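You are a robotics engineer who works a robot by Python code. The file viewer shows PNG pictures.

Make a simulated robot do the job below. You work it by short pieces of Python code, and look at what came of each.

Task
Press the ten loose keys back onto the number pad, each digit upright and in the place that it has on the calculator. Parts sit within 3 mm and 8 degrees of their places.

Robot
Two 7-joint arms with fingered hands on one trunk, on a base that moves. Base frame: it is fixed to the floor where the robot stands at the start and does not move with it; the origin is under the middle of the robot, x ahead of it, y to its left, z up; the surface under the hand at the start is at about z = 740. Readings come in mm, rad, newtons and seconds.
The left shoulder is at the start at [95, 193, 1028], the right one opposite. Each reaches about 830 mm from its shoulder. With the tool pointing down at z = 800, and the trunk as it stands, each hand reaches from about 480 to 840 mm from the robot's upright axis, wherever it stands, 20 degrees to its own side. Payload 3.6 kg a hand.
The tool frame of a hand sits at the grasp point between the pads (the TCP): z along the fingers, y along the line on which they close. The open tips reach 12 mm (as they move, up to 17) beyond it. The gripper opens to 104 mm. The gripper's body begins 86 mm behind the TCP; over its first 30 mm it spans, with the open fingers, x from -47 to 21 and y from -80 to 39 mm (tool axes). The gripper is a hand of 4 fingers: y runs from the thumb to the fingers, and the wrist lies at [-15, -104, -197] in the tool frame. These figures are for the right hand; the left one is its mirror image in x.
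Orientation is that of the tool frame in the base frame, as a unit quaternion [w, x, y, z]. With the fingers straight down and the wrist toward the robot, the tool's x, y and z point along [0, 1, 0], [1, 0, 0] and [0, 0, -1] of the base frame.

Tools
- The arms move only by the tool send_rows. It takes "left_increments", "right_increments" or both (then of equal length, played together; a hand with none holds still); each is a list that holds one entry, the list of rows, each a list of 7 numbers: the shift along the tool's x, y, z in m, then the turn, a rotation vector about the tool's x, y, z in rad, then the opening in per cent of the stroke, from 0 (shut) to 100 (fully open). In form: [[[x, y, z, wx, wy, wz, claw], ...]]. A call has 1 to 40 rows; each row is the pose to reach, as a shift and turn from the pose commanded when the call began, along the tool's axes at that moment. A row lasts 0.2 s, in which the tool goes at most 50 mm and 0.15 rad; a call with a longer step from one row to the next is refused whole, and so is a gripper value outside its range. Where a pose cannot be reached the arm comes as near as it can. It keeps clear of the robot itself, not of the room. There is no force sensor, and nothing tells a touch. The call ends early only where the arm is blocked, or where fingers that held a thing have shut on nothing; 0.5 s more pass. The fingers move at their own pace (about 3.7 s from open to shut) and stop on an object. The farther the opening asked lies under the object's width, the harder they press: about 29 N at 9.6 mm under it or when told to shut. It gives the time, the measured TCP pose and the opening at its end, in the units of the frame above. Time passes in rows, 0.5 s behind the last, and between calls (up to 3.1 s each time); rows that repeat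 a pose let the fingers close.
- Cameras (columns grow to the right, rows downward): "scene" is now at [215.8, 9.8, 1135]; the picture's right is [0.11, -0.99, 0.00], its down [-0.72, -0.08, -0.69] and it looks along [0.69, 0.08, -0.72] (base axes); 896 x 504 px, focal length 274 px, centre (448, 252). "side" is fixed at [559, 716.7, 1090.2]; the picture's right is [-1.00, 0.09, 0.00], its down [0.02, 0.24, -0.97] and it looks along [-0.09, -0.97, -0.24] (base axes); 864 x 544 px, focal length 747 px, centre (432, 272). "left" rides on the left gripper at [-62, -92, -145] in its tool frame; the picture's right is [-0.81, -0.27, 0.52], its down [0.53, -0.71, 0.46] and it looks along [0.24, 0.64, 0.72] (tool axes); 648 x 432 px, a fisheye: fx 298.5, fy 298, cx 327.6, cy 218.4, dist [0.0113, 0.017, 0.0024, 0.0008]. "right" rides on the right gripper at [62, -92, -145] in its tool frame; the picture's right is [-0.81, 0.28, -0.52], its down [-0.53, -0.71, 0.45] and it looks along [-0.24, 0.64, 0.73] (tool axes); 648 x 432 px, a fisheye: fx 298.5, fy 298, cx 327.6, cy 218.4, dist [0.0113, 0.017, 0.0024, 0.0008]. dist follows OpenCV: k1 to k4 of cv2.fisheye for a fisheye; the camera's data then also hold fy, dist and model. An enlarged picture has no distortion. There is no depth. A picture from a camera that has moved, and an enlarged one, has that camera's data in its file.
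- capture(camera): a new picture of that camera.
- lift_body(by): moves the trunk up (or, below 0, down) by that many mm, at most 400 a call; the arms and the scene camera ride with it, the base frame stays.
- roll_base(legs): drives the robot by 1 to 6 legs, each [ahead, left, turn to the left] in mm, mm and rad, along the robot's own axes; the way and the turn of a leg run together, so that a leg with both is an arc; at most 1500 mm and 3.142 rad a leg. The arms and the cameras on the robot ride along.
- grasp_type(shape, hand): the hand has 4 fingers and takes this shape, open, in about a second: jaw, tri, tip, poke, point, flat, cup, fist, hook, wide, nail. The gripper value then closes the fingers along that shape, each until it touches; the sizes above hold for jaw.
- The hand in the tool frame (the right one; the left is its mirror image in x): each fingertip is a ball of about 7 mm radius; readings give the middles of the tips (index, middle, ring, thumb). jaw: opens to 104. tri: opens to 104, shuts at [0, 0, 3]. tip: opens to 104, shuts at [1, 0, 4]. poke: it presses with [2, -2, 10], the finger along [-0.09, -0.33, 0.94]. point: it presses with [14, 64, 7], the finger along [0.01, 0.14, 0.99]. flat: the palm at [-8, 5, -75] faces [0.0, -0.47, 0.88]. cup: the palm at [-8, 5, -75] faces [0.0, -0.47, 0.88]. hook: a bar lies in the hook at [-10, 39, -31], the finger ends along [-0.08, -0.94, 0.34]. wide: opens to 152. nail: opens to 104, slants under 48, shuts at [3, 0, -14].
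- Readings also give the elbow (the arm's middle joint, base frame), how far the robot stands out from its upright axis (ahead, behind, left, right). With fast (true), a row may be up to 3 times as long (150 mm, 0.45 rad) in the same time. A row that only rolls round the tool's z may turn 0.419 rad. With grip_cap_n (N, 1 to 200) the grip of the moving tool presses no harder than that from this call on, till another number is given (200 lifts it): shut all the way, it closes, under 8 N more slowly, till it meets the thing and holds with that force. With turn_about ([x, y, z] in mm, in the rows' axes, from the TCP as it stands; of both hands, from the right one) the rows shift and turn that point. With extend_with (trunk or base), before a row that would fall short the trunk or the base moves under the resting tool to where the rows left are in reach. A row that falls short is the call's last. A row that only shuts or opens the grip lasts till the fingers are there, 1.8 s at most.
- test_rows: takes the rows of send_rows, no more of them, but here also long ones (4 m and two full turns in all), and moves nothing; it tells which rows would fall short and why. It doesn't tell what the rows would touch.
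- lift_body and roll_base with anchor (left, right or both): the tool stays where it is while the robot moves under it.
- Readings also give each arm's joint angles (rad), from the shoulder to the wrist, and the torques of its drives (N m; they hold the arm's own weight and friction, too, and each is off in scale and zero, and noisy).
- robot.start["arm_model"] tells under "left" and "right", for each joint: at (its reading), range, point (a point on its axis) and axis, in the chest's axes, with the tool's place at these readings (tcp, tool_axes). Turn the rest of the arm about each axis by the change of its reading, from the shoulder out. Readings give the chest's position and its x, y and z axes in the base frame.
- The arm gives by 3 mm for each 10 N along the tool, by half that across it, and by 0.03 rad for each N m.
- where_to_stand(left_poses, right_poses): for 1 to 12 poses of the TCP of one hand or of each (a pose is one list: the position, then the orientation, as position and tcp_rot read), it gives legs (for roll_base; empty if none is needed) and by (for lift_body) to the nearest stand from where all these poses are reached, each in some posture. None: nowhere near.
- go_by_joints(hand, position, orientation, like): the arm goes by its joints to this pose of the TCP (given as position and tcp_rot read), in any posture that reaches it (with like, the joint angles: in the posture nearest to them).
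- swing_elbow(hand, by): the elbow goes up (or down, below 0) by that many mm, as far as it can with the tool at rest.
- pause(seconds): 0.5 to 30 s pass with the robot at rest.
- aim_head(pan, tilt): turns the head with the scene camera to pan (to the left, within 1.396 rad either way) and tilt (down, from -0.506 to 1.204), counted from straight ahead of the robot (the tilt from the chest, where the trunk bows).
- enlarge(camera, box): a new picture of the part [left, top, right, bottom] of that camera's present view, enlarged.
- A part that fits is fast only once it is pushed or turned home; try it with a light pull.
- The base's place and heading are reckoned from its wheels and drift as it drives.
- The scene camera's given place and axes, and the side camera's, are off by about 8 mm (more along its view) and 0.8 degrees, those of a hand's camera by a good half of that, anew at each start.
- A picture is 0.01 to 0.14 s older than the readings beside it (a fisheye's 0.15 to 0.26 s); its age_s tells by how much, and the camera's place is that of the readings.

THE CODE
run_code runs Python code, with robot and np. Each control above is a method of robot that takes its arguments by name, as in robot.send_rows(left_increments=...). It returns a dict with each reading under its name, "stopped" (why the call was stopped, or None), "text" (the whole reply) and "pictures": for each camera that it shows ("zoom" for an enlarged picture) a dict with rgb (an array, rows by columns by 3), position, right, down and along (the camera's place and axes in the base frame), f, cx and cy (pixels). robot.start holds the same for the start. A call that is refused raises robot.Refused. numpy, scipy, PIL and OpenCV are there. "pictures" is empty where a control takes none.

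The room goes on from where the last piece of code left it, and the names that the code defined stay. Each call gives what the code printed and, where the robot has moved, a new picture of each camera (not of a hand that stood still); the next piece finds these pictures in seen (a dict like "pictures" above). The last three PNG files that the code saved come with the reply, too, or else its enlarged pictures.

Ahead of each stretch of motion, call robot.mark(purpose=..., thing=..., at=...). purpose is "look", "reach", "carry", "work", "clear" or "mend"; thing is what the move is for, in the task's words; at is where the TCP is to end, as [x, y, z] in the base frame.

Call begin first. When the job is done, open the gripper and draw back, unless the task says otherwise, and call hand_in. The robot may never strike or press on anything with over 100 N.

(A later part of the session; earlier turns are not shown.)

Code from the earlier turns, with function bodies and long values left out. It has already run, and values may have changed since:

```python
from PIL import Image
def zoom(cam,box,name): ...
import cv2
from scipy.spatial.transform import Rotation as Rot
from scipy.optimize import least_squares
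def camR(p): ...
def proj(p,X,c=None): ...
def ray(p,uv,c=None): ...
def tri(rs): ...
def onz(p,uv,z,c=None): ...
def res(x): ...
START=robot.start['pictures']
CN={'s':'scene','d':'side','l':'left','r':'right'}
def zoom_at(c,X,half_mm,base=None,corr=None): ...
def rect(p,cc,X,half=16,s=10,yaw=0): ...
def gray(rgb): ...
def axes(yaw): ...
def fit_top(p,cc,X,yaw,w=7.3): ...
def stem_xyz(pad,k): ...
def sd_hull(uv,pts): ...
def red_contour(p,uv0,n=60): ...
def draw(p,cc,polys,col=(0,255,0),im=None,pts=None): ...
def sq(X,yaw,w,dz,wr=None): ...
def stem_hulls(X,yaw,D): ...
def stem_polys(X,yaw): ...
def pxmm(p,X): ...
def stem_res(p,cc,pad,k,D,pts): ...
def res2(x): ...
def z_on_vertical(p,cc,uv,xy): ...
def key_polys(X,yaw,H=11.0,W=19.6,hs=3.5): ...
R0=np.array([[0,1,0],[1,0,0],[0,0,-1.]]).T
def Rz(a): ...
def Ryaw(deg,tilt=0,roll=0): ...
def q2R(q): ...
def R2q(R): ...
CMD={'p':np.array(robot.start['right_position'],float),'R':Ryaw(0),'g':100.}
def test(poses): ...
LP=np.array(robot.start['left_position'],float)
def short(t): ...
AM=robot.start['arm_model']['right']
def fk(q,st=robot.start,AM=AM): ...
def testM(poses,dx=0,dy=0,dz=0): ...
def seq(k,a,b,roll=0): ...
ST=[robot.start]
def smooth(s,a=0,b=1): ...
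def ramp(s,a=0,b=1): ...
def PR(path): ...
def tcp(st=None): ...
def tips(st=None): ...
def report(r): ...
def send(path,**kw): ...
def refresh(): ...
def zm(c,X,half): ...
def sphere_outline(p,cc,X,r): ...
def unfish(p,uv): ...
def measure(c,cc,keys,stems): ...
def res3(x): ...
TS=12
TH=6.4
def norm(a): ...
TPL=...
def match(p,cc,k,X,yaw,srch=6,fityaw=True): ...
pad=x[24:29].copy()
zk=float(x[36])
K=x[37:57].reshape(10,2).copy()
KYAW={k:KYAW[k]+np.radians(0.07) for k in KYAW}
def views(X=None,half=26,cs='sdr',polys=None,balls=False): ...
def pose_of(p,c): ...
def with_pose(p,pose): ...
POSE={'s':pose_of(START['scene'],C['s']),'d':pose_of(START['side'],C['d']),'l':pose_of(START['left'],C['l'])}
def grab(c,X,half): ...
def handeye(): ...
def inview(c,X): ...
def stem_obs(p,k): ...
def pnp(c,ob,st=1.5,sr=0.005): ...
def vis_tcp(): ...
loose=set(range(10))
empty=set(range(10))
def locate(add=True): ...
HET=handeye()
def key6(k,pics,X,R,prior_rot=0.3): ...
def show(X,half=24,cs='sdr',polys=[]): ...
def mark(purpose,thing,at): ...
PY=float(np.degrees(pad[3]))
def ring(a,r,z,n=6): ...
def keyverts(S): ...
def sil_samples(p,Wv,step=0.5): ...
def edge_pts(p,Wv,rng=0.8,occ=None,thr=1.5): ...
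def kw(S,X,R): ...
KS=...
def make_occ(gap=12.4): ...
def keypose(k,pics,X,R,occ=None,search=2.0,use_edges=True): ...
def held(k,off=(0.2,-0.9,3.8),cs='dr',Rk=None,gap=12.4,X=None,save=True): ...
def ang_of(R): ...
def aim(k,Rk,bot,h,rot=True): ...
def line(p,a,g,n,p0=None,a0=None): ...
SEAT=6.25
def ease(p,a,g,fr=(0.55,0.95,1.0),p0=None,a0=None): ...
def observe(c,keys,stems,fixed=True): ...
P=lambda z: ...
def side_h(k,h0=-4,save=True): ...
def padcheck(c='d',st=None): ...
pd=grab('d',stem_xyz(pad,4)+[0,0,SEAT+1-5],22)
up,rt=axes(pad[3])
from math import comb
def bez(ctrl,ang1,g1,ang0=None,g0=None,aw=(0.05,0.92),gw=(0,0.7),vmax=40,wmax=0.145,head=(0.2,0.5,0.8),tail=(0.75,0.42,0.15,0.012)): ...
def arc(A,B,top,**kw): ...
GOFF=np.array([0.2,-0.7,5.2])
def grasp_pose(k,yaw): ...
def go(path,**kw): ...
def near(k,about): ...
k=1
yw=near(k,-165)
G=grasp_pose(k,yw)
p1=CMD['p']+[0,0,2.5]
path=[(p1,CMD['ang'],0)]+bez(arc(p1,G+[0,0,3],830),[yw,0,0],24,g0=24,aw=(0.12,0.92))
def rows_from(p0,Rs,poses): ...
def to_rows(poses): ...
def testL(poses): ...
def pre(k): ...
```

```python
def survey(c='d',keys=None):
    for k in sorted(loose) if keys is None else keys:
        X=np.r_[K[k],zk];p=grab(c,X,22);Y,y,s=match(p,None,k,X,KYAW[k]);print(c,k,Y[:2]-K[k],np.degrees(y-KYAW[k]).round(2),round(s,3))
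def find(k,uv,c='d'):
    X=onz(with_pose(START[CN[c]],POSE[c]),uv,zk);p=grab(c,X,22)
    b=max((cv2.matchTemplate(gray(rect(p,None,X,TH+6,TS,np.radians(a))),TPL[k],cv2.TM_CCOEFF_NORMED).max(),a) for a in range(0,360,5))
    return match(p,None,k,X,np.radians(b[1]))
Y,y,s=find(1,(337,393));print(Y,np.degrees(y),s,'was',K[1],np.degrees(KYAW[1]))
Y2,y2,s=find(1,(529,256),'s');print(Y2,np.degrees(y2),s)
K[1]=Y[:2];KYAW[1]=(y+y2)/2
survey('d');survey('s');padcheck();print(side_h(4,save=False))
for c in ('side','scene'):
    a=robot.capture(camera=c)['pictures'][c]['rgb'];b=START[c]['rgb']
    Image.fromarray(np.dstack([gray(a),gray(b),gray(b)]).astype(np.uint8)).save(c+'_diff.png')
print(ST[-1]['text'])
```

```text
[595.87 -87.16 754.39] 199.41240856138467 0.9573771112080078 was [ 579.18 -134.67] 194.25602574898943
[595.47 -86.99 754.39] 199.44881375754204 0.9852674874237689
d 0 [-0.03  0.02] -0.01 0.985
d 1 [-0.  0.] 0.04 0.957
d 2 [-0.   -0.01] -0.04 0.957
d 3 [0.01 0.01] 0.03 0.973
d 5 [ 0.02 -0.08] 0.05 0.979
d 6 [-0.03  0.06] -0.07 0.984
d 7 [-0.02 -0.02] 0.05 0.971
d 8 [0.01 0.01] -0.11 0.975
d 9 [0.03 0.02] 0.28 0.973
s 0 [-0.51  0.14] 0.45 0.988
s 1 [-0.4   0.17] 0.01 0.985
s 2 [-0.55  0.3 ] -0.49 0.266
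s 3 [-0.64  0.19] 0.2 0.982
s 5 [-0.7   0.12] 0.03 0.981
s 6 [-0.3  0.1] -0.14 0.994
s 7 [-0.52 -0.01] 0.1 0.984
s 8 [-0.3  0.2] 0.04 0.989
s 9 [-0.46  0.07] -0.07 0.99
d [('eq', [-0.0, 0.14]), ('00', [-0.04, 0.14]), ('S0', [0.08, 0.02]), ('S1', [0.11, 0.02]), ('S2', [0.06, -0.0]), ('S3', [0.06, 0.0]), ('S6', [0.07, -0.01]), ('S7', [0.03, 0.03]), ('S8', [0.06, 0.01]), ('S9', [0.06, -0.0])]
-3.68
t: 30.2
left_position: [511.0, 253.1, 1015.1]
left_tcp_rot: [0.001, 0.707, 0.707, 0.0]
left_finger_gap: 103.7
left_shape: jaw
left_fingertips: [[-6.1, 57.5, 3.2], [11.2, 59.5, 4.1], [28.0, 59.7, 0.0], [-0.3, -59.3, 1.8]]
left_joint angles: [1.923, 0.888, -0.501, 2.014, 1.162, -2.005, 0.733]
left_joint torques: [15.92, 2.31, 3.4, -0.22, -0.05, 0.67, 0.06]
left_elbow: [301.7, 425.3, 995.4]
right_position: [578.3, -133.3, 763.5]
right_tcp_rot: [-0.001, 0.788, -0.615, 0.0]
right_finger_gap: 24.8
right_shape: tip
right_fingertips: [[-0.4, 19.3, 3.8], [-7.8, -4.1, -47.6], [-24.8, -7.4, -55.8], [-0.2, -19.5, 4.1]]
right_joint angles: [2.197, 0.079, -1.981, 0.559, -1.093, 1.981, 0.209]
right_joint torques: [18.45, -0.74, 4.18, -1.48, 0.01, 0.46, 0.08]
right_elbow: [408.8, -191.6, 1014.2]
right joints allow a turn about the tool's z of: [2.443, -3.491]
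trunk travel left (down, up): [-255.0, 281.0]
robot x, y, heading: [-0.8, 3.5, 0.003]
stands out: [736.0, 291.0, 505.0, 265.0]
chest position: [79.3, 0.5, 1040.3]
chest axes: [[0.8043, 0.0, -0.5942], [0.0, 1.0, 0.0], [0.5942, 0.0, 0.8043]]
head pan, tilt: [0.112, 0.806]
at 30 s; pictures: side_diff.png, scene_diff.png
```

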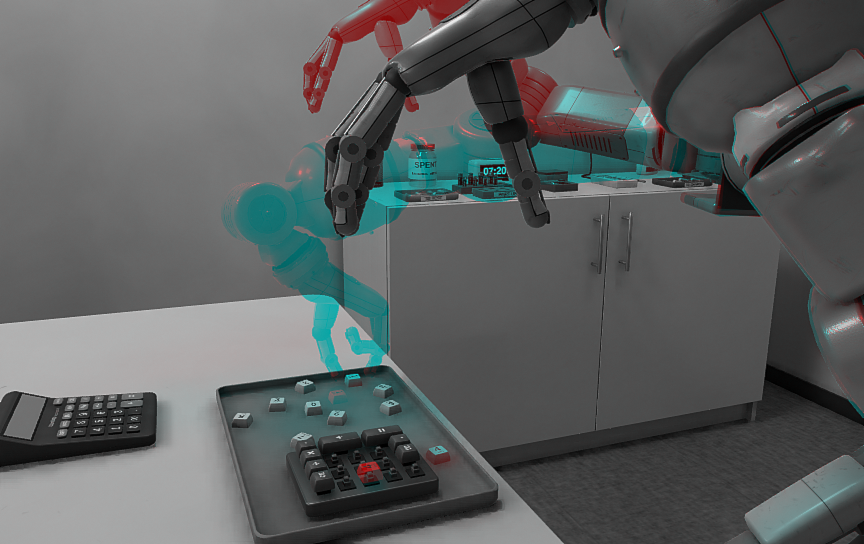

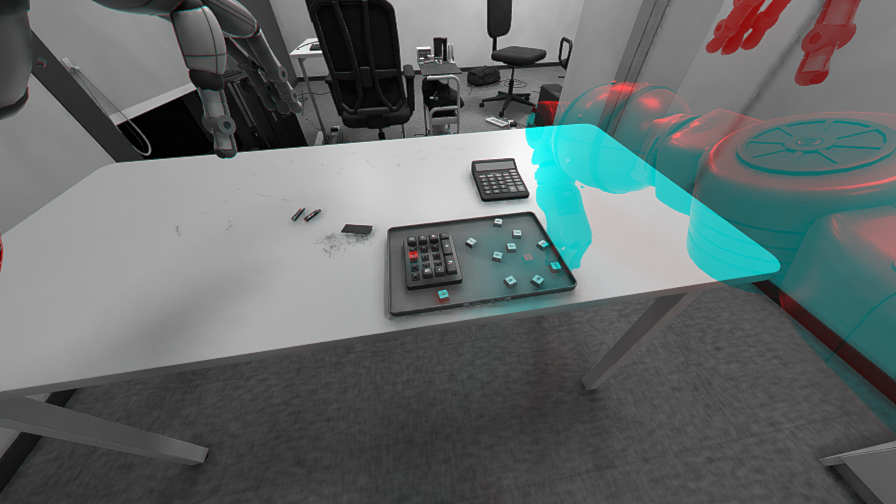

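```python
k=1;yw=near(k,-160);G=grasp_pose(k,yw)
mark('mend','key 1',G)
def err(): return vis_tcp()[0]-CMD['p']
path=bez(arc(CMD['p'],G+[0,0,3]-err()*[1,1,0],782),[yw,0,0],24,vmax=18)
r=go(path);locate();V=pre(k);survey('r',[k])
```

```text
Traceback (most recent call last):
  File "code39", line 6, in <module>
    r=go(path);locate();V=pre(k);survey('r',[k])
  File "code35", line 23, in go
    if not t.startswith('every'): raise RuntimeError(t)
                                  ^^^^^^^^^^^^^^^^^^^^^
RuntimeError: right hand would fall short: row 5, 6, 7, 8, 9 (row 5: joint 3, 6 at its end (1 is at the shoulder); short by 13.0 mm and 0.017 rad; the last pose is in reach with the trunk moved by -100.0 mm; with extend_with the robot looks for a place from which the rows are in reach)
right fingertips at the last pose, as now bent (base frame): [[577.0, -92.0, 758.0], [596.0, -77.0, 809.0], [593.0, -60.0, 818.0], [614.0, -79.0, 759.0]]
at 30 s; pictures: scene, side
```

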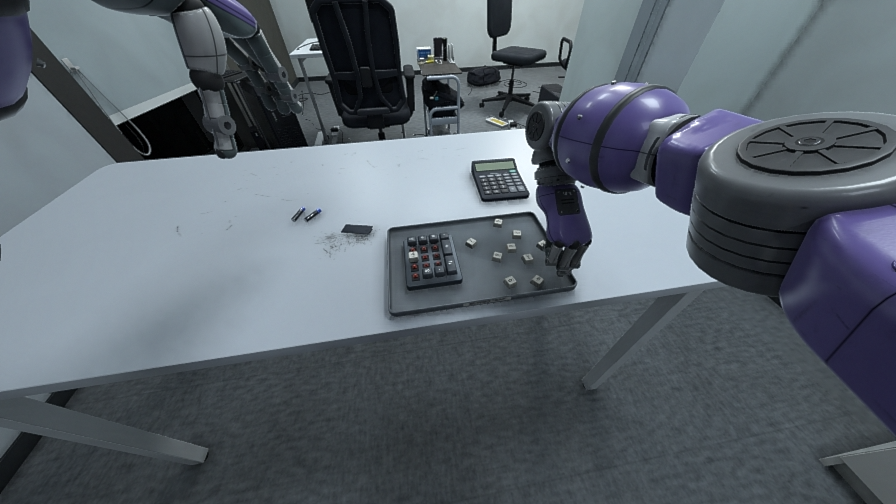

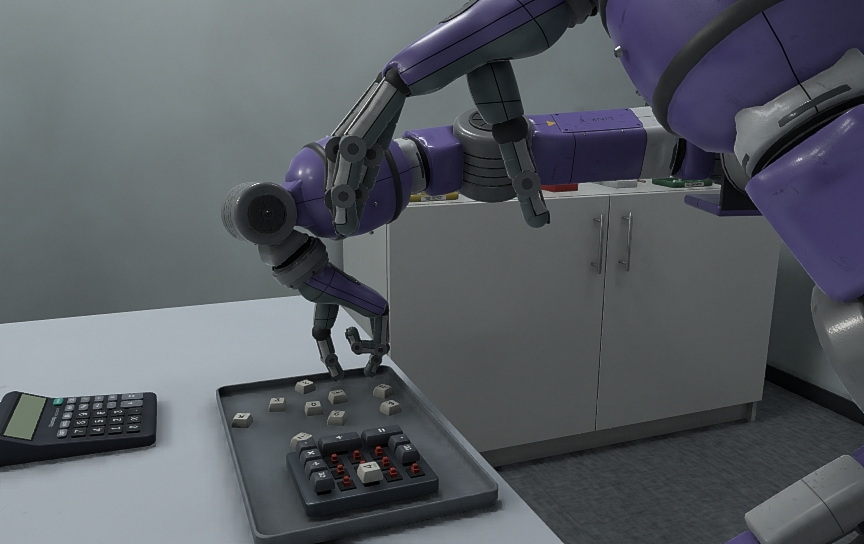

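```python
RNG=np.array(AM['range'])
def ik(p,R,q0):
    def f(q):
        a,B,_=fk(q);return np.r_[(a-p),200*Rot.from_matrix(B@R.T).as_rotvec(),(q-q0)*[1,1,2,0.2,0.2,0.2,0.2]]
    so=least_squares(f,np.clip(q0,RNG[:,0]+1e-3,RNG[:,1]-1e-3),bounds=(RNG[:,0],RNG[:,1]));return so.x,np.linalg.norm(so.fun[:6])
qn=np.array(ST[-1]['right_joint angles']);qf=np.array([2.2,0.6,-1.7,1.3,0.7,-1.2,0.4])
def dev(qa,qb):
    P=np.array([fk(qa+(qb-qa)*s)[0] for s in np.linspace(0,1,41)]);a,b=P[0],P[-1]
    t=np.clip((P-a)@(b-a)/((b-a)@(b-a)),0,1);return round(np.linalg.norm(P-a-t[:,None]*(b-a),axis=1).max()),P[:,2].min().round(),P.max(0).round(),P.min(0).round()
for A,ya in (([560,-140,850],-165),([560,-140,850],-120),([600,-120,850],-60),([620,-100,850],0)):
    qa,ea=ik(np.array(A),Ryaw(ya),qn)
    for B,yb in (([695,-33,850],80),([695,-33,900],80),([720,-50,950],60),([695,-33,900],30)):
        qb,eb=ik(np.array(B),Ryaw(yb),qf);print(A,ya,B,yb,qa,round(ea,1),qb,round(eb,1),dev(qa,qb))
for A,a in (([560,-140,850],[-165,0,0]),([570,-140,850],[-165,-15,0]),([570,-140,850],[-165,15,0]),([580,-140,850],[-190,-15,0])):
    print(A,a,short(test(PR(bez([CMD['p'],CMD['p']+[0,0,50],A],a,24,aw=(0.1,1))))))
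print(Ryaw(0,15)@[0,13,0])
```

```text
[560, -140, 850] -165 [695, -33, 850] 80 [ 2.44  0.19 -2.08  0.85 -0.89  2.01  0.32] 0.0 [ 2.26  0.1  -1.68  0.39  2.27 -1.3  -1.18] 0.0 (277, np.float64(843.0), array([ 896.,  100., 1063.]), array([ 560., -140.,  843.]))
[560, -140, 850] -165 [695, -33, 900] 80 [ 2.44  0.19 -2.08  0.85 -0.89  2.01  0.32] 0.0 [ 2.33  0.   -1.68  0.2   2.3  -1.43 -1.21] 0.5 (278, np.float64(845.0), array([ 904.,   99., 1101.]), array([ 560., -140.,  845.]))
[560, -140, 850] -165 [720, -50, 950] 60 [ 2.44  0.19 -2.08  0.85 -0.89  2.01  0.32] 0.0 [ 2.43  0.11 -1.67  0.39  2.17 -1.28 -0.79] 0.0 (234, np.float64(847.0), array([ 894.,   95., 1123.]), array([ 560., -140.,  847.]))
[560, -140, 850] -165 [695, -33, 900] 30 [ 2.44  0.19 -2.08  0.85 -0.89  2.01  0.32] 0.0 [ 2.39  0.38 -1.66  1.18  1.54 -0.99  0.33] 0.0 (190, np.float64(841.0), array([ 807.,  108., 1034.]), array([ 560., -140.,  841.]))
[560, -140, 850] -120 [695, -33, 850] 80 [ 2.46  0.25 -1.96  1.21 -1.33  2.01 -0.18] 0.0 [ 2.26  0.1  -1.68  0.39  2.27 -1.3  -1.18] 0.0 (276, np.float64(833.0), array([ 885.,  146., 1070.]), array([ 557., -140.,  833.]))
[560, -140, 850] -120 [695, -33, 900] 80 [ 2.46  0.25 -1.96  1.21 -1.33  2.01 -0.18] 0.0 [ 2.33  0.   -1.68  0.2   2.3  -1.43 -1.21] 0.5 (272, np.float64(837.0), array([ 894.,  146., 1107.]), array([ 560., -140.,  837.]))
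[560, -140, 850] -120 [720, -50, 950] 60 [ 2.46  0.25 -1.96  1.21 -1.33  2.01 -0.18] 0.0 [ 2.43  0.11 -1.67  0.39  2.17 -1.28 -0.79] 0.0 (235, np.float64(839.0), array([ 883.,  140., 1130.]), array([ 560., -140.,  839.]))
[560, -140, 850] -120 [695, -33, 900] 30 [ 2.46  0.25 -1.96  1.21 -1.33  2.01 -0.18] 0.0 [ 2.39  0.38 -1.66  1.18  1.54 -0.99  0.33] 0.0 (213, np.float64(833.0), array([ 791.,  144., 1048.]), array([ 554., -140.,  833.]))
[600, -120, 850] -60 [695, -33, 850] 80 [ 2.52  0.36 -1.95  1.56 -1.8   1.7  -0.95] 0.0 [ 2.26  0.1  -1.68  0.39  2.27 -1.3  -1.18] 0.0 (277, np.float64(830.0), array([ 877.,  154., 1077.]), array([ 572., -120.,  830.]))
[600, -120, 850] -60 [695, -33, 900] 80 [ 2.52  0.36 -1.95  1.56 -1.8   1.7  -0.95] 0.0 [ 2.33  0.   -1.68  0.2   2.3  -1.43 -1.21] 0.5 (273, np.float64(834.0), array([ 886.,  154., 1116.]), array([ 581., -120.,  834.]))
[600, -120, 850] -60 [720, -50, 950] 60 [ 2.52  0.36 -1.95  1.56 -1.8   1.7  -0.95] 0.0 [ 2.43  0.11 -1.67  0.39  2.17 -1.28 -0.79] 0.0 (236, np.float64(836.0), array([ 875.,  148., 1139.]), array([ 580., -120.,  836.]))
[600, -120, 850] -60 [695, -33, 900] 30 [ 2.52  0.36 -1.95  1.56 -1.8   1.7  -0.95] 0.0 [ 2.39  0.38 -1.66  1.18  1.54 -0.99  0.33] 0.0 (222, np.float64(832.0), array([ 785.,  149., 1060.]), array([ 560., -120.,  832.]))
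[620, -100, 850] 0 [695, -33, 850] 80 [ 2.54  0.6  -1.95  1.76 -1.97  1.09 -1.84] 0.0 [ 2.26  0.1  -1.68  0.39  2.27 -1.3  -1.18] 0.0 (279, np.float64(842.0), array([ 877.,   88., 1089.]), array([ 606., -145.,  842.]))
[620, -100, 850] 0 [695, -33, 900] 80 [ 2.54  0.6  -1.95  1.76 -1.97  1.09 -1.84] 0.0 [ 2.33  0.   -1.68  0.2   2.3  -1.43 -1.21] 0.5 (283, np.float64(849.0), array([ 884.,   87., 1129.]), array([ 613., -168.,  849.]))
[620, -100, 850] 0 [720, -50, 950] 60 [ 2.54  0.6  -1.95  1.76 -1.97  1.09 -1.84] 0.0 [ 2.43  0.11 -1.67  0.39  2.17 -1.28 -0.79] 0.0 (239, np.float64(850.0), array([ 874.,   84., 1152.]), array([ 611., -159.,  850.]))
[620, -100, 850] 0 [695, -33, 900] 30 [ 2.54  0.6  -1.95  1.76 -1.97  1.09 -1.84] 0.0 [ 2.39  0.38 -1.66  1.18  1.54 -0.99  0.33] 0.0 (208, np.float64(849.0), array([ 795.,   97., 1085.]), array([ 588., -100.,  849.]))
[560, -140, 850] [-165, 0, 0] every row is in reach
[570, -140, 850] [-165, -15, 0] right hand would fall short: row 3, 4, 5, 6, 7 (row 3: joint 6 at its end (1 is at the shoulder); short by 19.0 mm and 0.087 rad; no clear posture reaches the last pose from here; it does with the base 100.0 mm ahead and 0.0 to the left; it does with the tool turned by [0.14, -0.506, 0.0] rad about the base axes
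[570, -140, 850] [-165, 15, 0] every row is in reach
[580, -140, 850] [-190, -15, 0] right hand would fall short: row 3, 4, 5, 6, 7, 8, 9 (row 3: joint 3, 6 at its end (1 is at the shoulder); short by 5.0 mm and 0.035 rad; no clear posture reaches the last pose from here; it does with the base 100.0 mm ahead and 0.0 to the left; it does with the tool turned by [-0.087, -0.524, 0.0] rad about the base axes
[12.56  0.   -3.36]
at 30 s; pictures: scene, side
```

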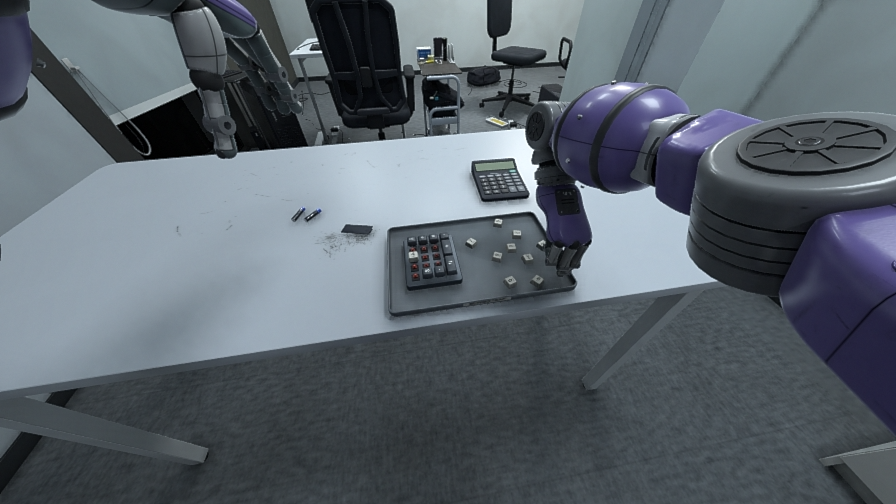

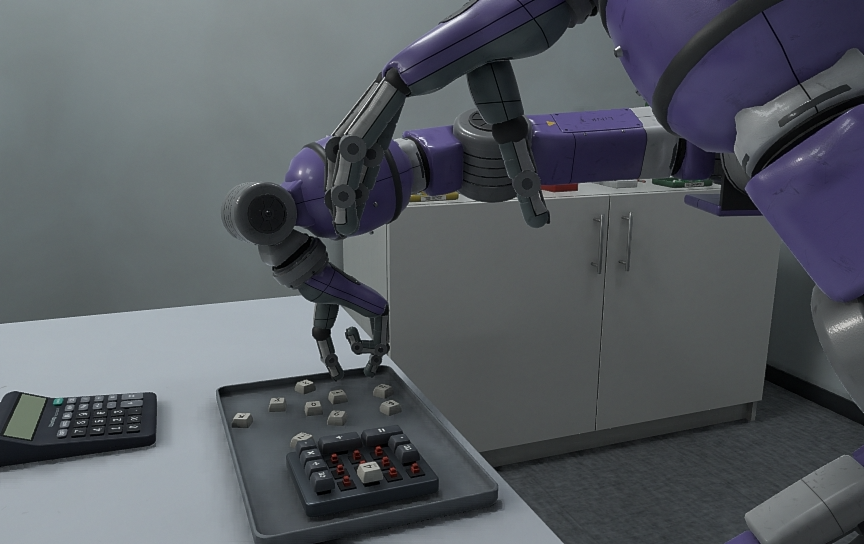

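```python
for d in ([20,0],[30,0],[40,0],[40,30],[50,40]):
    d=np.r_[d,0]
    print(d,short(test(PR(bez(arc(CMD['p'],G+[0,0,0]-d,782),[yw,0,0],24,vmax=18))))[:150],ik(G-d,Ryaw(yw),qn)[0])
    print('   K5',ik(grasp_pose(5,80)-d,Ryaw(80),qf),'\n   K7',ik(grasp_pose(7,145.4)-d,Ryaw(145.4),np.array([2.2,0.1,-1.7,0.5,2.3,-1.7,-2.2])))
    B=stem_xyz(pad,2)+[0,0,14]-d
    print('   S2',short(test(PR(bez(arc(CMD['p'],[520,-100,800],800),[-73.7,0,0],24))+[(B,Ryaw(-73.7),24)]))[:190])
```

```text
[20  0  0] every row is in reach [ 2.17 -0.08 -2.    0.42 -1.11  2.01  0.14]
   K5 (array([ 2.12,  0.23, -1.68,  0.69,  2.2 , -1.08, -1.13]), np.float64(0.004918378872826347)) 
   K7 (array([ 2.11, -0.17, -1.69,  0.19,  2.18, -1.74, -2.15]), np.float64(20.545476964620587))
   S2 every row is in reach
[30  0  0] every row is in reach [ 2.2   0.01 -1.98  0.62 -1.08  1.96  0.25]
   K5 (array([ 2.13,  0.29, -1.68,  0.81,  2.17, -1.04, -1.07]), np.float64(0.003546742964260085)) 
   K7 (array([ 2.11, -0.18, -1.69,  0.19,  2.19, -1.76, -2.14]), np.float64(14.096075499525856))
   S2 every row is in reach
[40  0  0] every row is in reach [ 2.23  0.06 -1.98  0.75 -1.06  1.93  0.32]
   K5 (array([ 2.13,  0.34, -1.69,  0.91,  2.14, -1.01, -1.01]), np.float64(0.0027574849940783055)) 
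   K7 (array([ 2.1 , -0.18, -1.69,  0.19,  2.19, -1.78, -2.13]), np.float64(7.644291531025074))
   S2 every row is in reach
[40 30  0] every row is in reach [ 2.24  0.15 -1.98  0.83 -1.08  1.92  0.31]
   K5 (array([ 2.13,  0.4 , -1.69,  0.93,  2.16, -1.03, -1.06]), np.float64(0.0022965241511499345)) 
   K7 (array([ 2.1 , -0.14, -1.7 ,  0.19,  2.19, -1.82, -2.17]), np.float64(2.5600960971006836))
   S2 every row is in reach
[50 40  0] every row is in reach [ 2.26  0.21 -1.98  0.95 -1.07  1.89  0.35]
   K5 (array([ 2.13,  0.46, -1.69,  1.02,  2.14, -1.01, -1.03]), np.float64(0.0017456224469177193)) 
   K7 (array([ 2.12,  0.03, -1.71,  0.52,  2.22, -1.73, -2.04]), np.float64(0.0010964592443044108))
   S2 every row is in reach
at 30 s; pictures: scene, side
```

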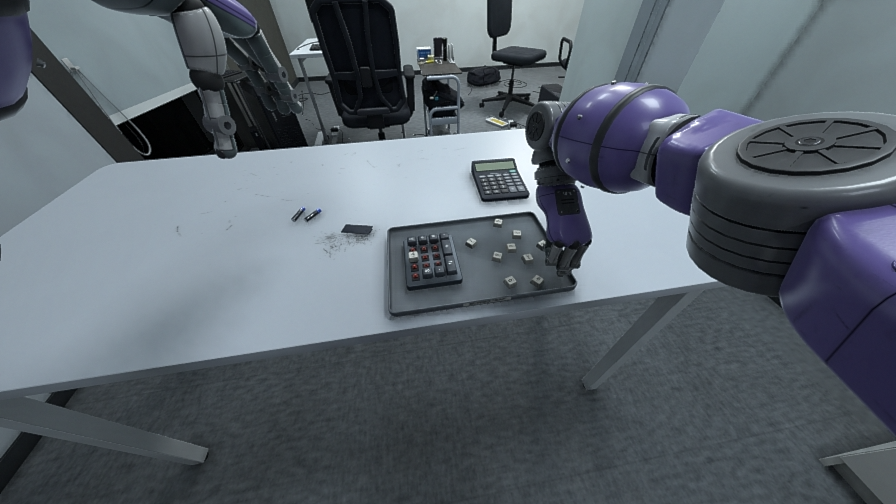

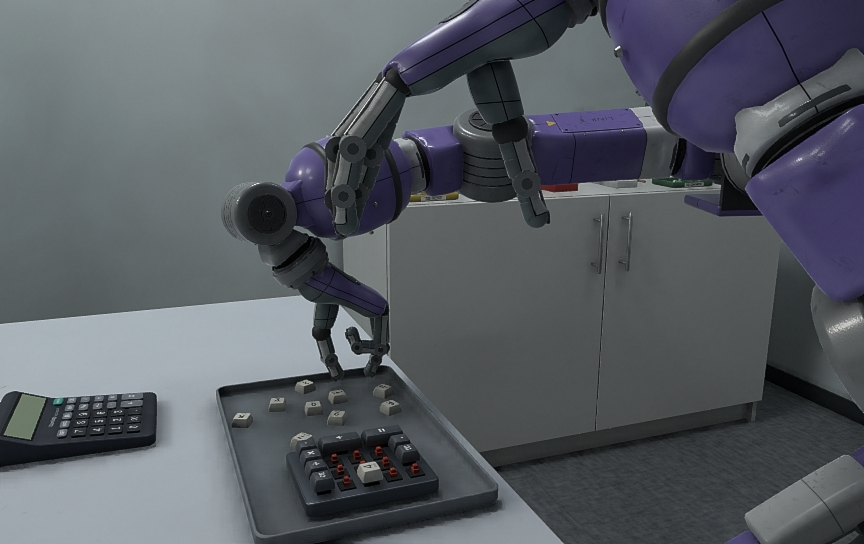

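```python
e0=err();p0,Rv0=vis_tcp();eR0=Rv0@CMD['R'].T
mark('reach','key 1',G)
r=go(bez([CMD['p'],CMD['p']+[0,0,22],CMD['p']+[-28,0,26]],[yw,0,0],24,vmax=20,aw=(0.3,1),head=(0.3,0.7),tail=(0.7,0.3,0.02)))
b0=np.array(r['robot x, y, heading'])
r=robot.roll_base(legs=[[45,48,0]]);ST.append(r);print(r['stopped'],r['robot x, y, heading'],r['t'])
CMD['p']=CMD['p']+np.r_[np.array(r['robot x, y, heading'])[:2]-b0[:2],0];report(r)
locate(add=False)
ps=POSE['s'];POSE['s']=(ps[0]+[45,48,0],ps[1]);pnp('s',observe('s',sorted(loose),sorted(empty)),3,0.01)
print(POSE['s'][0]-ps[0],np.degrees(Rot.from_matrix(POSE['s'][1]@ps[1].T).as_rotvec()))
V=pre(1)
```

```text
t 31.7 stopped None pos [ 549.  -132.9  787.7] err [-1.45  1.75 -0.89] roterr deg [-0.16 -0.03 -0.05] gap 24.8
  tips [[-0.4, 19.3, 3.8], [-7.8, -4.1, -47.6], [-24.7, -5.8, -55.7], [-0.2, -19.5, 4.1]] 
  q [2.321, 0.218, -2.007, 0.948, -1.03, 1.925, 0.332] tau [17.95, -0.39, 5.83, -1.42, 0.13, 0.43, 0.16] chest [79.4, 0.5, 1039.7]
None [45.7, 50.7, -0.001] 33.1
t 33.1 stopped None pos [595.  -85.9 788.5] err [-1.95  1.55 -0.09] roterr deg [-0.07 -0.09 -0.05] gap 24.8
  tips [[-0.4, 19.3, 3.8], [-7.8, -4.1, -47.6], [-24.7, -5.8, -55.7], [-0.2, -19.5, 4.1]] 
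  q [2.321, 0.222, -2.007, 0.953, -1.028, 1.922, 0.333] tau [17.52, -0.71, 5.91, -1.67, 0.14, 0.5, 0.13] chest [124.1, 46.7, 1039.2]
pnp r 8 shift [ 0.84 -2.    1.61] [ 0.   -0.04  0.13] K0:0.01 K2:0.02 K3:0.01 eq:0.15 00:0.13 S1:0.09 S2:0.06 S5:0.04
vis tcp [594.51 -88.46 788.65] minus cmd [-2.44 -1.01  0.06] [-0.11 -0.03 -0.08]
pnp s 21 shift [ 0.12 -0.37  0.57] [-0.02  0.03 -0.  ] K0:0.01 K1:0.03 K3:0.03 K5:0.02 K6:0.02 K7:0.02 K8:0.02 K9:0.01 CE:0.03 div:0.02 eq:0.04 00:0.05 S0:0.04 S1:0.05 S2:0.03 S3:0.10 S5:0.02 S6:0.08 S7:0.05 S8:0.03 S9:0.09
[45.67 47.96 -0.15] [-0.03  0.01 -0.02]
key in tool [-0.85 -1.72 34.26]
at 33 s; pictures: scene, right, left, side, d.png, r.png
```

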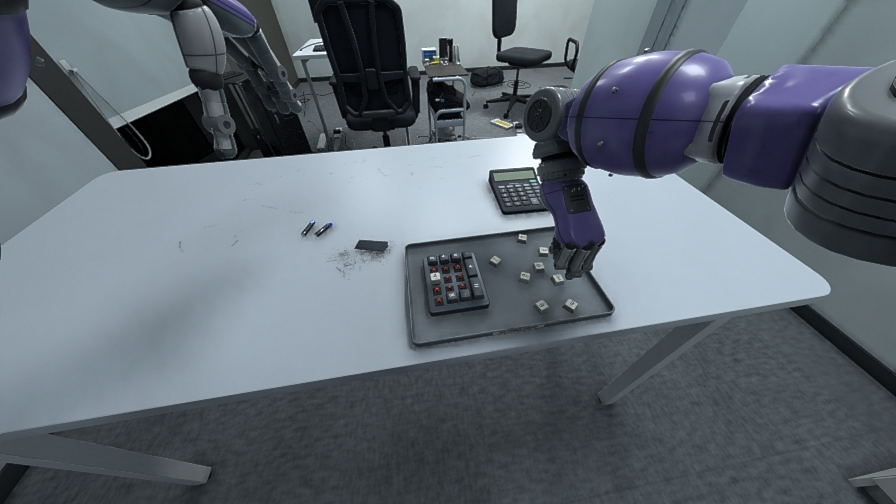

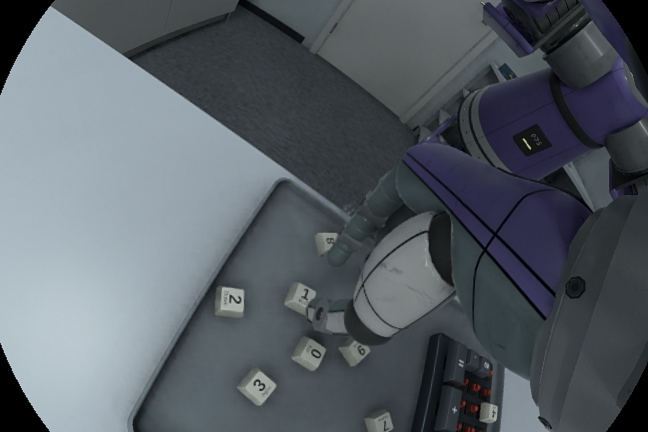

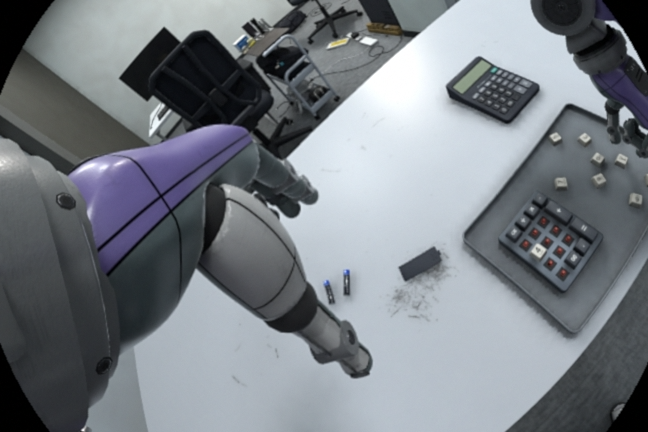

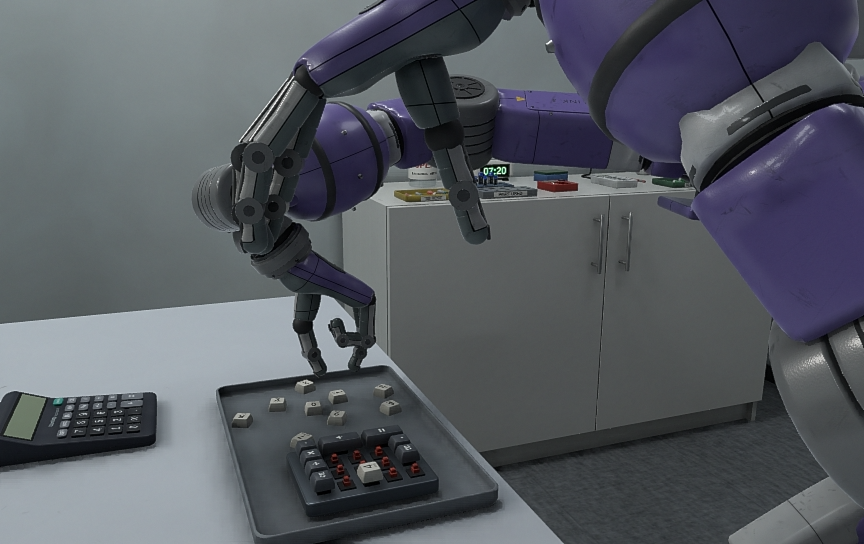

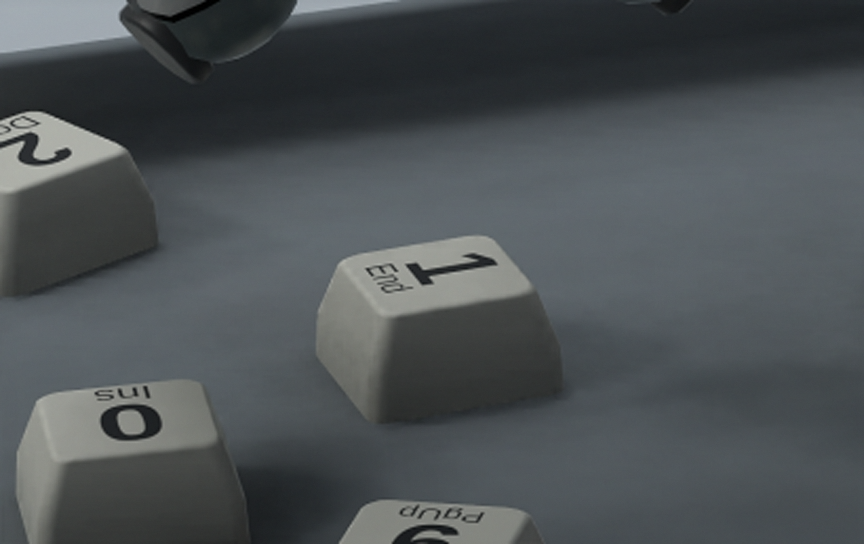

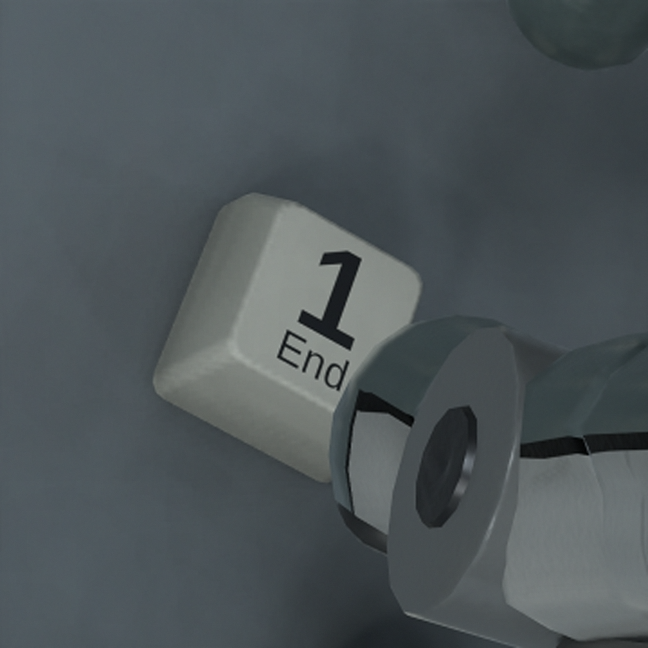

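```python
CMD['p']=CMD['p']+[-0.9,0.8,0]
STB=ST[-1]
_fk=fk
def fk(q): return _fk(q,STB)
GOFF=np.array([0.1,-0.5,5.0]);G=grasp_pose(k,yw)
E=G-err()*[0.8,0.8,0]
r=go(bez([CMD['p'],E+[0,0,12],E],[yw,0,0],24,vmax=12,head=(0.4,0.8),tail=(0.7,0.3,0.015)));locate(add=False);V=pre(k)
```

```text
t 34.4 stopped None pos [595.7 -86.5 759. ] err [-0.9  -0.72 -0.39] roterr deg [ 0.03 -0.16 -0.05] gap 24.8
  tips [[-0.4, 19.3, 3.8], [-7.8, -4.1, -47.6], [-24.7, -5.8, -55.7], [-0.2, -19.5, 4.1]] 
  q [2.267, 0.206, -2.016, 0.918, -1.056, 1.883, 0.314] tau [17.65, -0.67, 5.67, -1.03, 0.12, 0.39, 0.21] chest [124.0, 46.6, 1039.2]
pnp r 6 shift [-0.02 -1.86 -0.4 ] [ 0.01 -0.    0.14] K1:0.05 K2:0.03 K3:0.01 S1:0.02 S2:0.02 S5:0.02
vis tcp [595.99 -87.26 760.46] minus cmd [-0.6  -1.48  1.07] [-0.11  0.01 -0.1 ]
key in tool [-0.15  0.08  6.07]
at 34 s; pictures: scene, right, side, d.png, r.png
```

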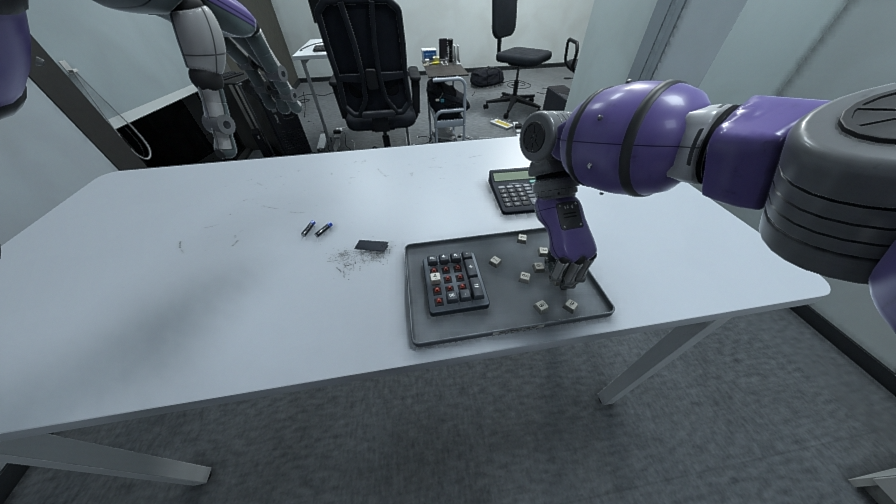

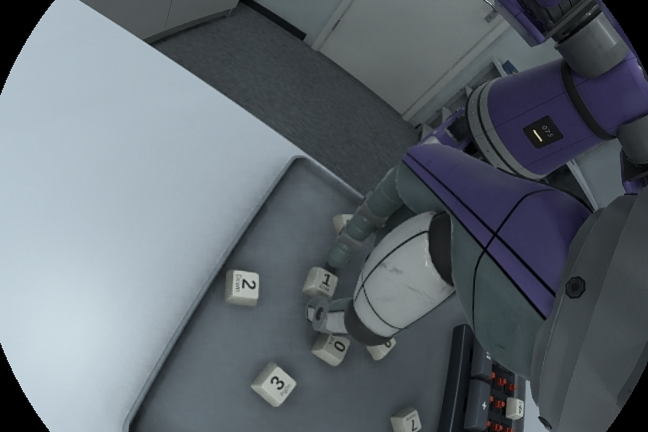

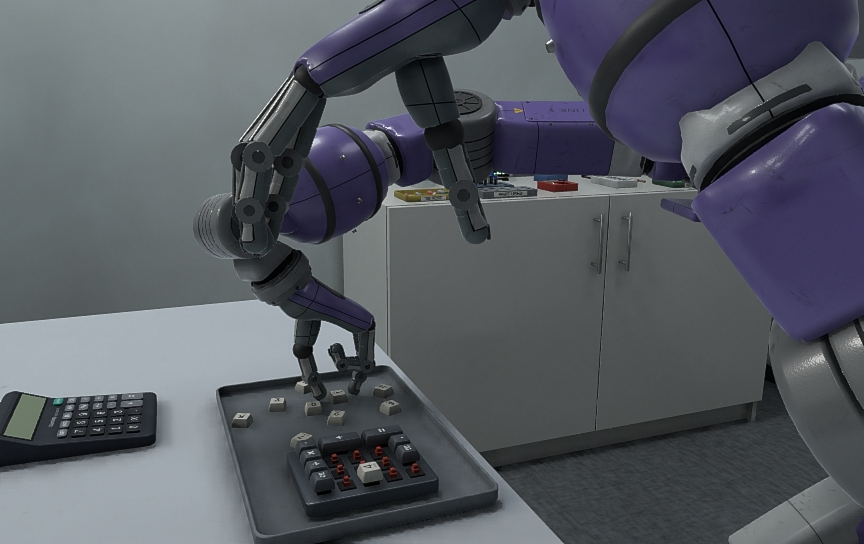

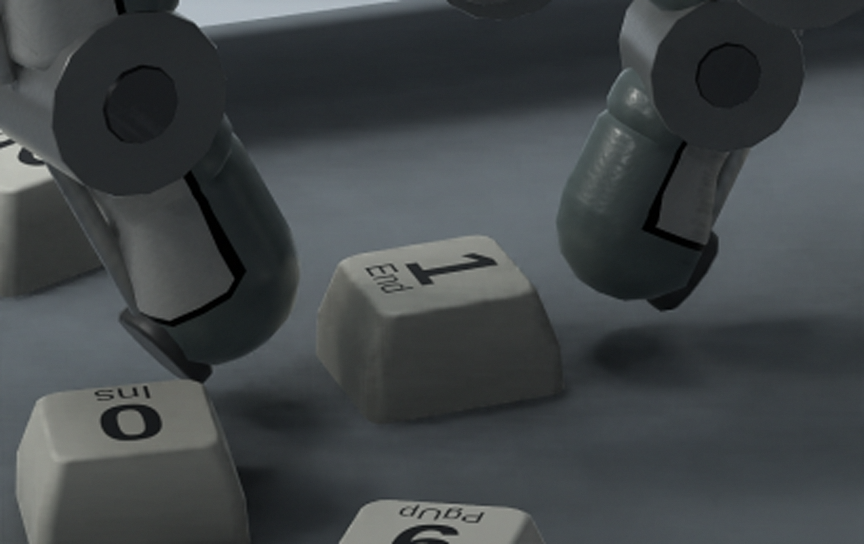

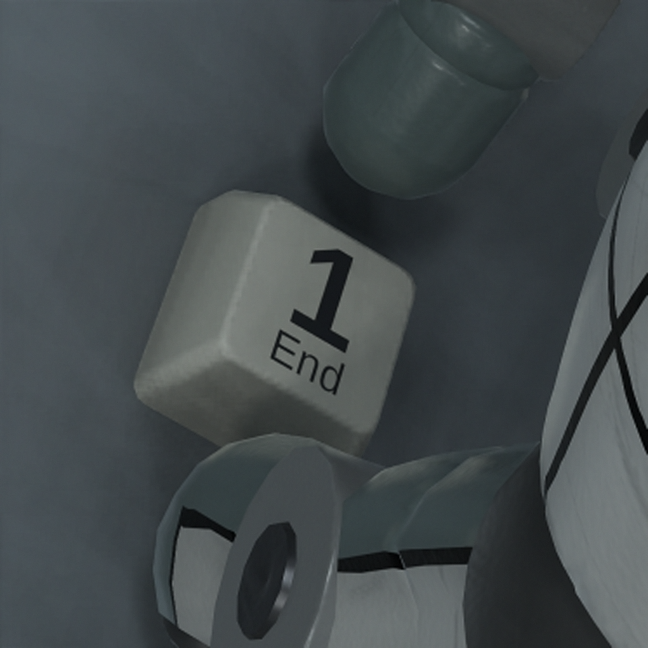

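```python
p1=CMD['p']+[0,0,-0.7]
r=send([(p1,CMD['ang'],24),(p1,CMD['ang'],0)],grip_cap_n=3);loose.discard(1);locate(add=False)
o=held(1,X=np.r_[K[1],zk],Rk=Rz(KYAW[1]),save=False)
mark('carry','key 1',stem_xyz(pad,1)+[0,0,16])
r=send([(p1+[0,0,h],CMD['ang'],0) for h in (2,5,7.8,8)]);locate(add=False)
o=held(1,off=(0.1,-0.5,6),Rk=Rz(KYAW[1]));print(np.degrees(Rot.from_matrix(Rz(KYAW[1]).T@o[1]).as_rotvec()))
```

```text
t 35.8 stopped None pos [596.  -85.4 758.7] err [-0.6   0.38  0.01] roterr deg [ 0.03 -0.16 -0.05] gap 10.4
  tips [[1.1, 11.0, 4.0], [-9.1, -2.9, -50.3], [-24.9, -5.7, -58.7], [-0.5, -15.1, 3.7]] 
  q [2.265, 0.204, -2.018, 0.918, -1.056, 1.883, 0.314] tau [17.38, -0.69, 5.8, -1.33, 0.16, 0.45, 0.1] chest [124.0, 46.7, 1039.2]
pnp r 6 shift [-0.86 -1.06  0.87] [0.03 0.   0.14] K0:0.01 K2:0.01 K3:0.00 S1:0.03 S2:0.01 S5:0.05
vis tcp [595.92 -87.24 758.07] minus cmd [-0.68 -1.46 -0.61] [-0.11  0.02 -0.08]
key 1 in tool [-0.09 -2.1   3.64] rot vs pad (about up,left,z) [  -0.55    0.36 -174.42] bottom-stem (up,left,z) [  -1.62 -211.06  -23.24] top z 754.43 [0.97 0.93] [(82.0, 0.11), (61.0, 0.06)]
t 36.7 stopped None pos [594.9 -85.1 767. ] err [-1.7   0.68  0.31] roterr deg [ 0.09 -0.07 -0.05] gap 10.1
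  tips [[1.1, 11.0, 4.0], [-7.6, -3.4, -52.3], [-24.3, -5.7, -60.9], [0.2, -13.9, 3.5]] 
  q [2.279, 0.209, -2.011, 0.929, -1.051, 1.894, 0.321] tau [17.77, -0.22, 6.09, -1.51, 0.15, 0.45, 0.09] chest [123.9, 46.7, 1039.3]
pnp r 7 shift [-1.17 -0.89  2.1 ] [-0.07 -0.12  0.11] K0:0.02 K2:0.01 K3:0.02 eq:0.17 S1:0.03 S2:0.06 S5:0.02
vis tcp [595.69 -87.31 764.67] minus cmd [-0.91 -1.53 -2.02] [-0.1  -0.13 -0.07]
key 1 in tool [-0.94 -0.65  6.09] rot vs pad (about up,left,z) [  -1.79   -4.48 -175.11] bottom-stem (up,left,z) [  -3.46 -210.85  -19.07] top z 758.58 [0.24 0.99] [(30.0, 0.08), (57.0, 0.03)]
[ 2.9  -1.25  1.71]
at 37 s; pictures: scene, right, side, d.png, r.png
```

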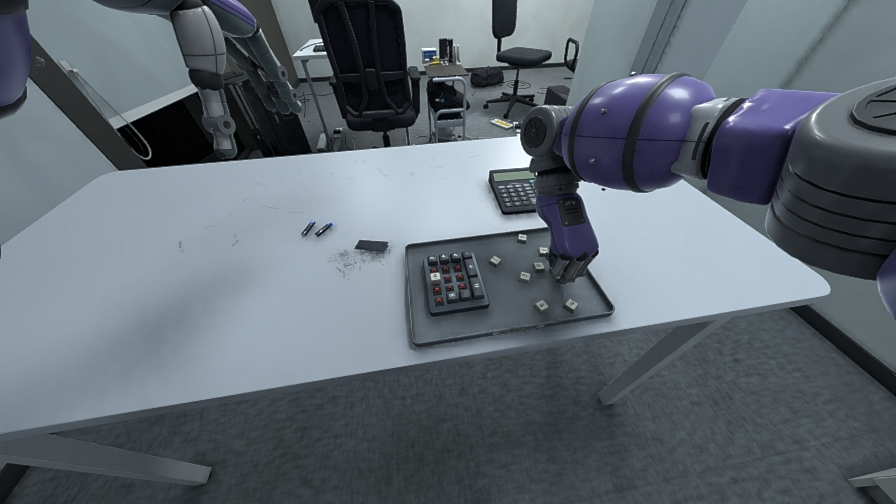

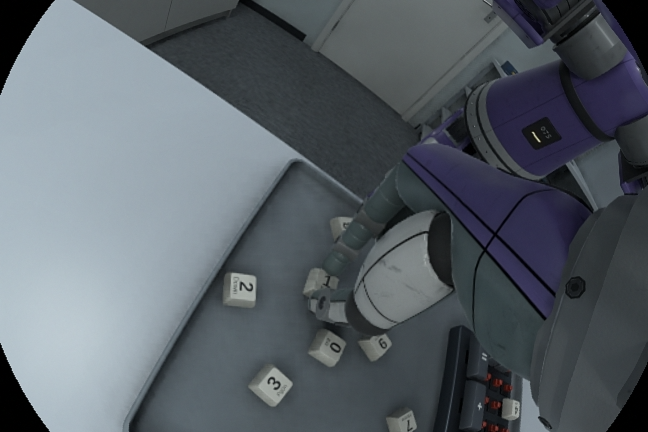

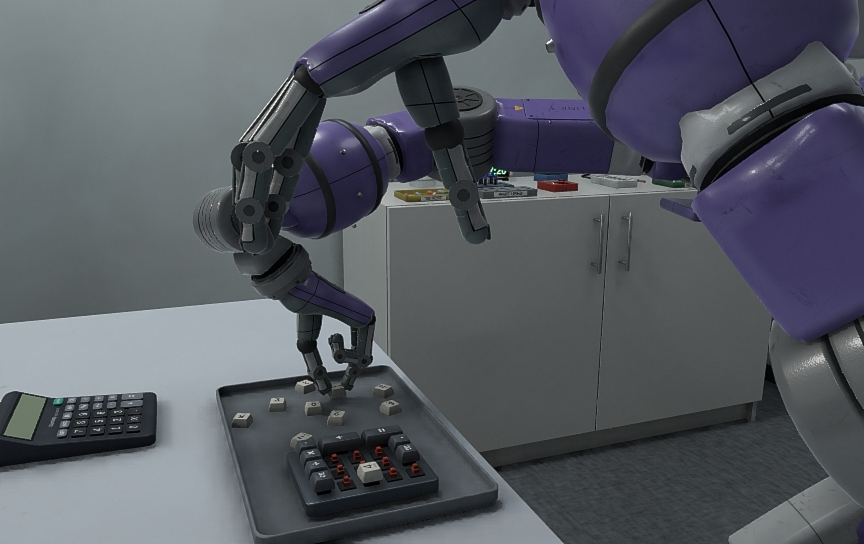

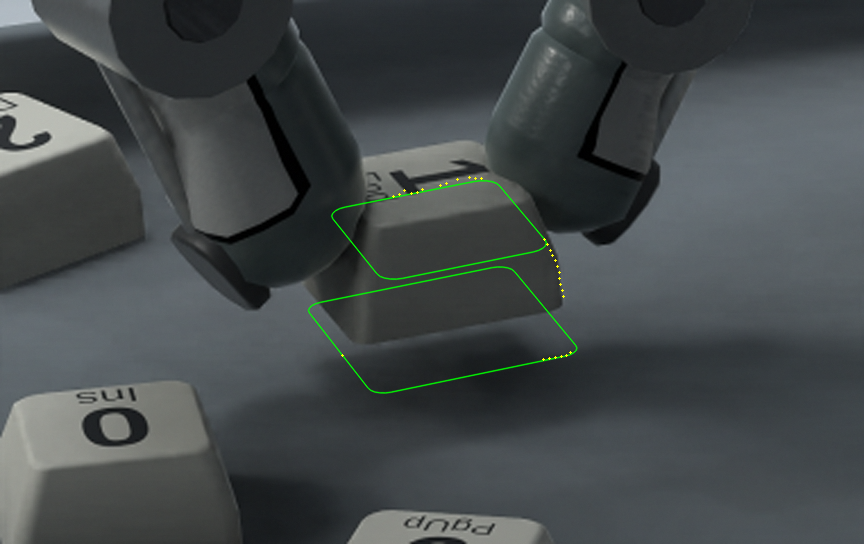

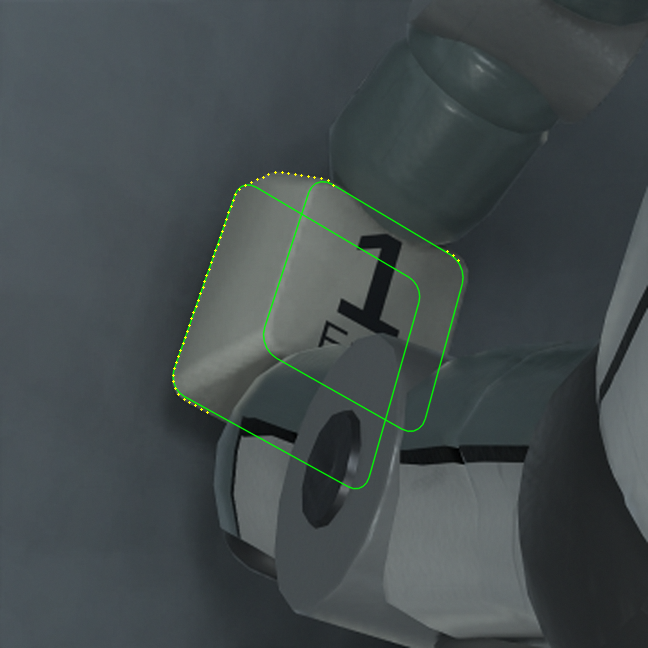

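```python
def settle():
    r=robot.pause(seconds=0.5);ST.append(r);return r
def locate(add=False):
    POSE['r']=(CMD['p']+CMD['R']@HET[0],CMD['R']@HET[1])
    ob=observe('r',sorted(loose),sorted(empty));pnp('r',ob)
    p,R=vis_tcp();print('vis tcp',p,'minus cmd',p-CMD['p'],np.degrees(Rot.from_matrix(R@CMD['R'].T).as_rotvec()))
    return ob
off=np.array([-0.1,-1.6,4.2])
B=stem_xyz(pad,1)+[0,0,KS[5]+6.5]-Ryaw(PY)@off-[-0.4,1.0,0]
path=bez(arc(CMD['p'],B,825),[PY-2,0,0],0,aw=(0.08,0.85),tail=(0.7,0.4,0.15))
r=go(path);settle();locate();X,Rk,bot=held(1,off);padcheck();
```

```text
t 42.4 stopped None pos [541.9 117.1 787.3] err [-0.06  0.99 -1.07] roterr deg [0.32 0.04 0.06] gap 10.1
  tips [[1.1, 11.0, 4.0], [-7.6, -3.4, -52.3], [-24.3, -5.7, -60.9], [0.2, -13.9, 3.5]] 
  q [2.473, 0.232, -1.979, 1.984, -2.166, 1.155, -1.419] tau [13.32, -0.37, 7.78, -1.34, -0.5, -0.12, 0.16] chest [124.0, 46.6, 1039.2]
pnp r 7 shift [-0.24 -0.53  0.1 ] [-0.07 -0.16  0.3 ] K0:0.02 K6:0.04 K9:0.01 CE:0.04 00:0.06 S0:0.09 S7:0.02
vis tcp [541.74 116.98 787.98] minus cmd [-0.22  0.87 -0.38] [ 0.26  0.14 -0.18]
key 1 in tool [ 0.02 -1.88  3.99] rot vs pad (about up,left,z) [ 0.95 -0.79 -0.86] bottom-stem (up,left,z) [-0.01  0.2   6.33] top z 784.00 [0.96 0.98] [(79.0, 0.07), (60.0, 0.03)]
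d [('div', [0.01, 0.04]), ('eq', [0.01, 0.15]), ('S0', [0.09, 0.03]), ('S1', [0.09, 0.04]), ('S6', [0.06, -0.0]), ('S7', [0.02, 0.03]), ('S8', [0.05, 0.01]), ('S9', [0.06, 0.01])]
at 43 s; pictures: scene, right, side, d.png, r.png
```

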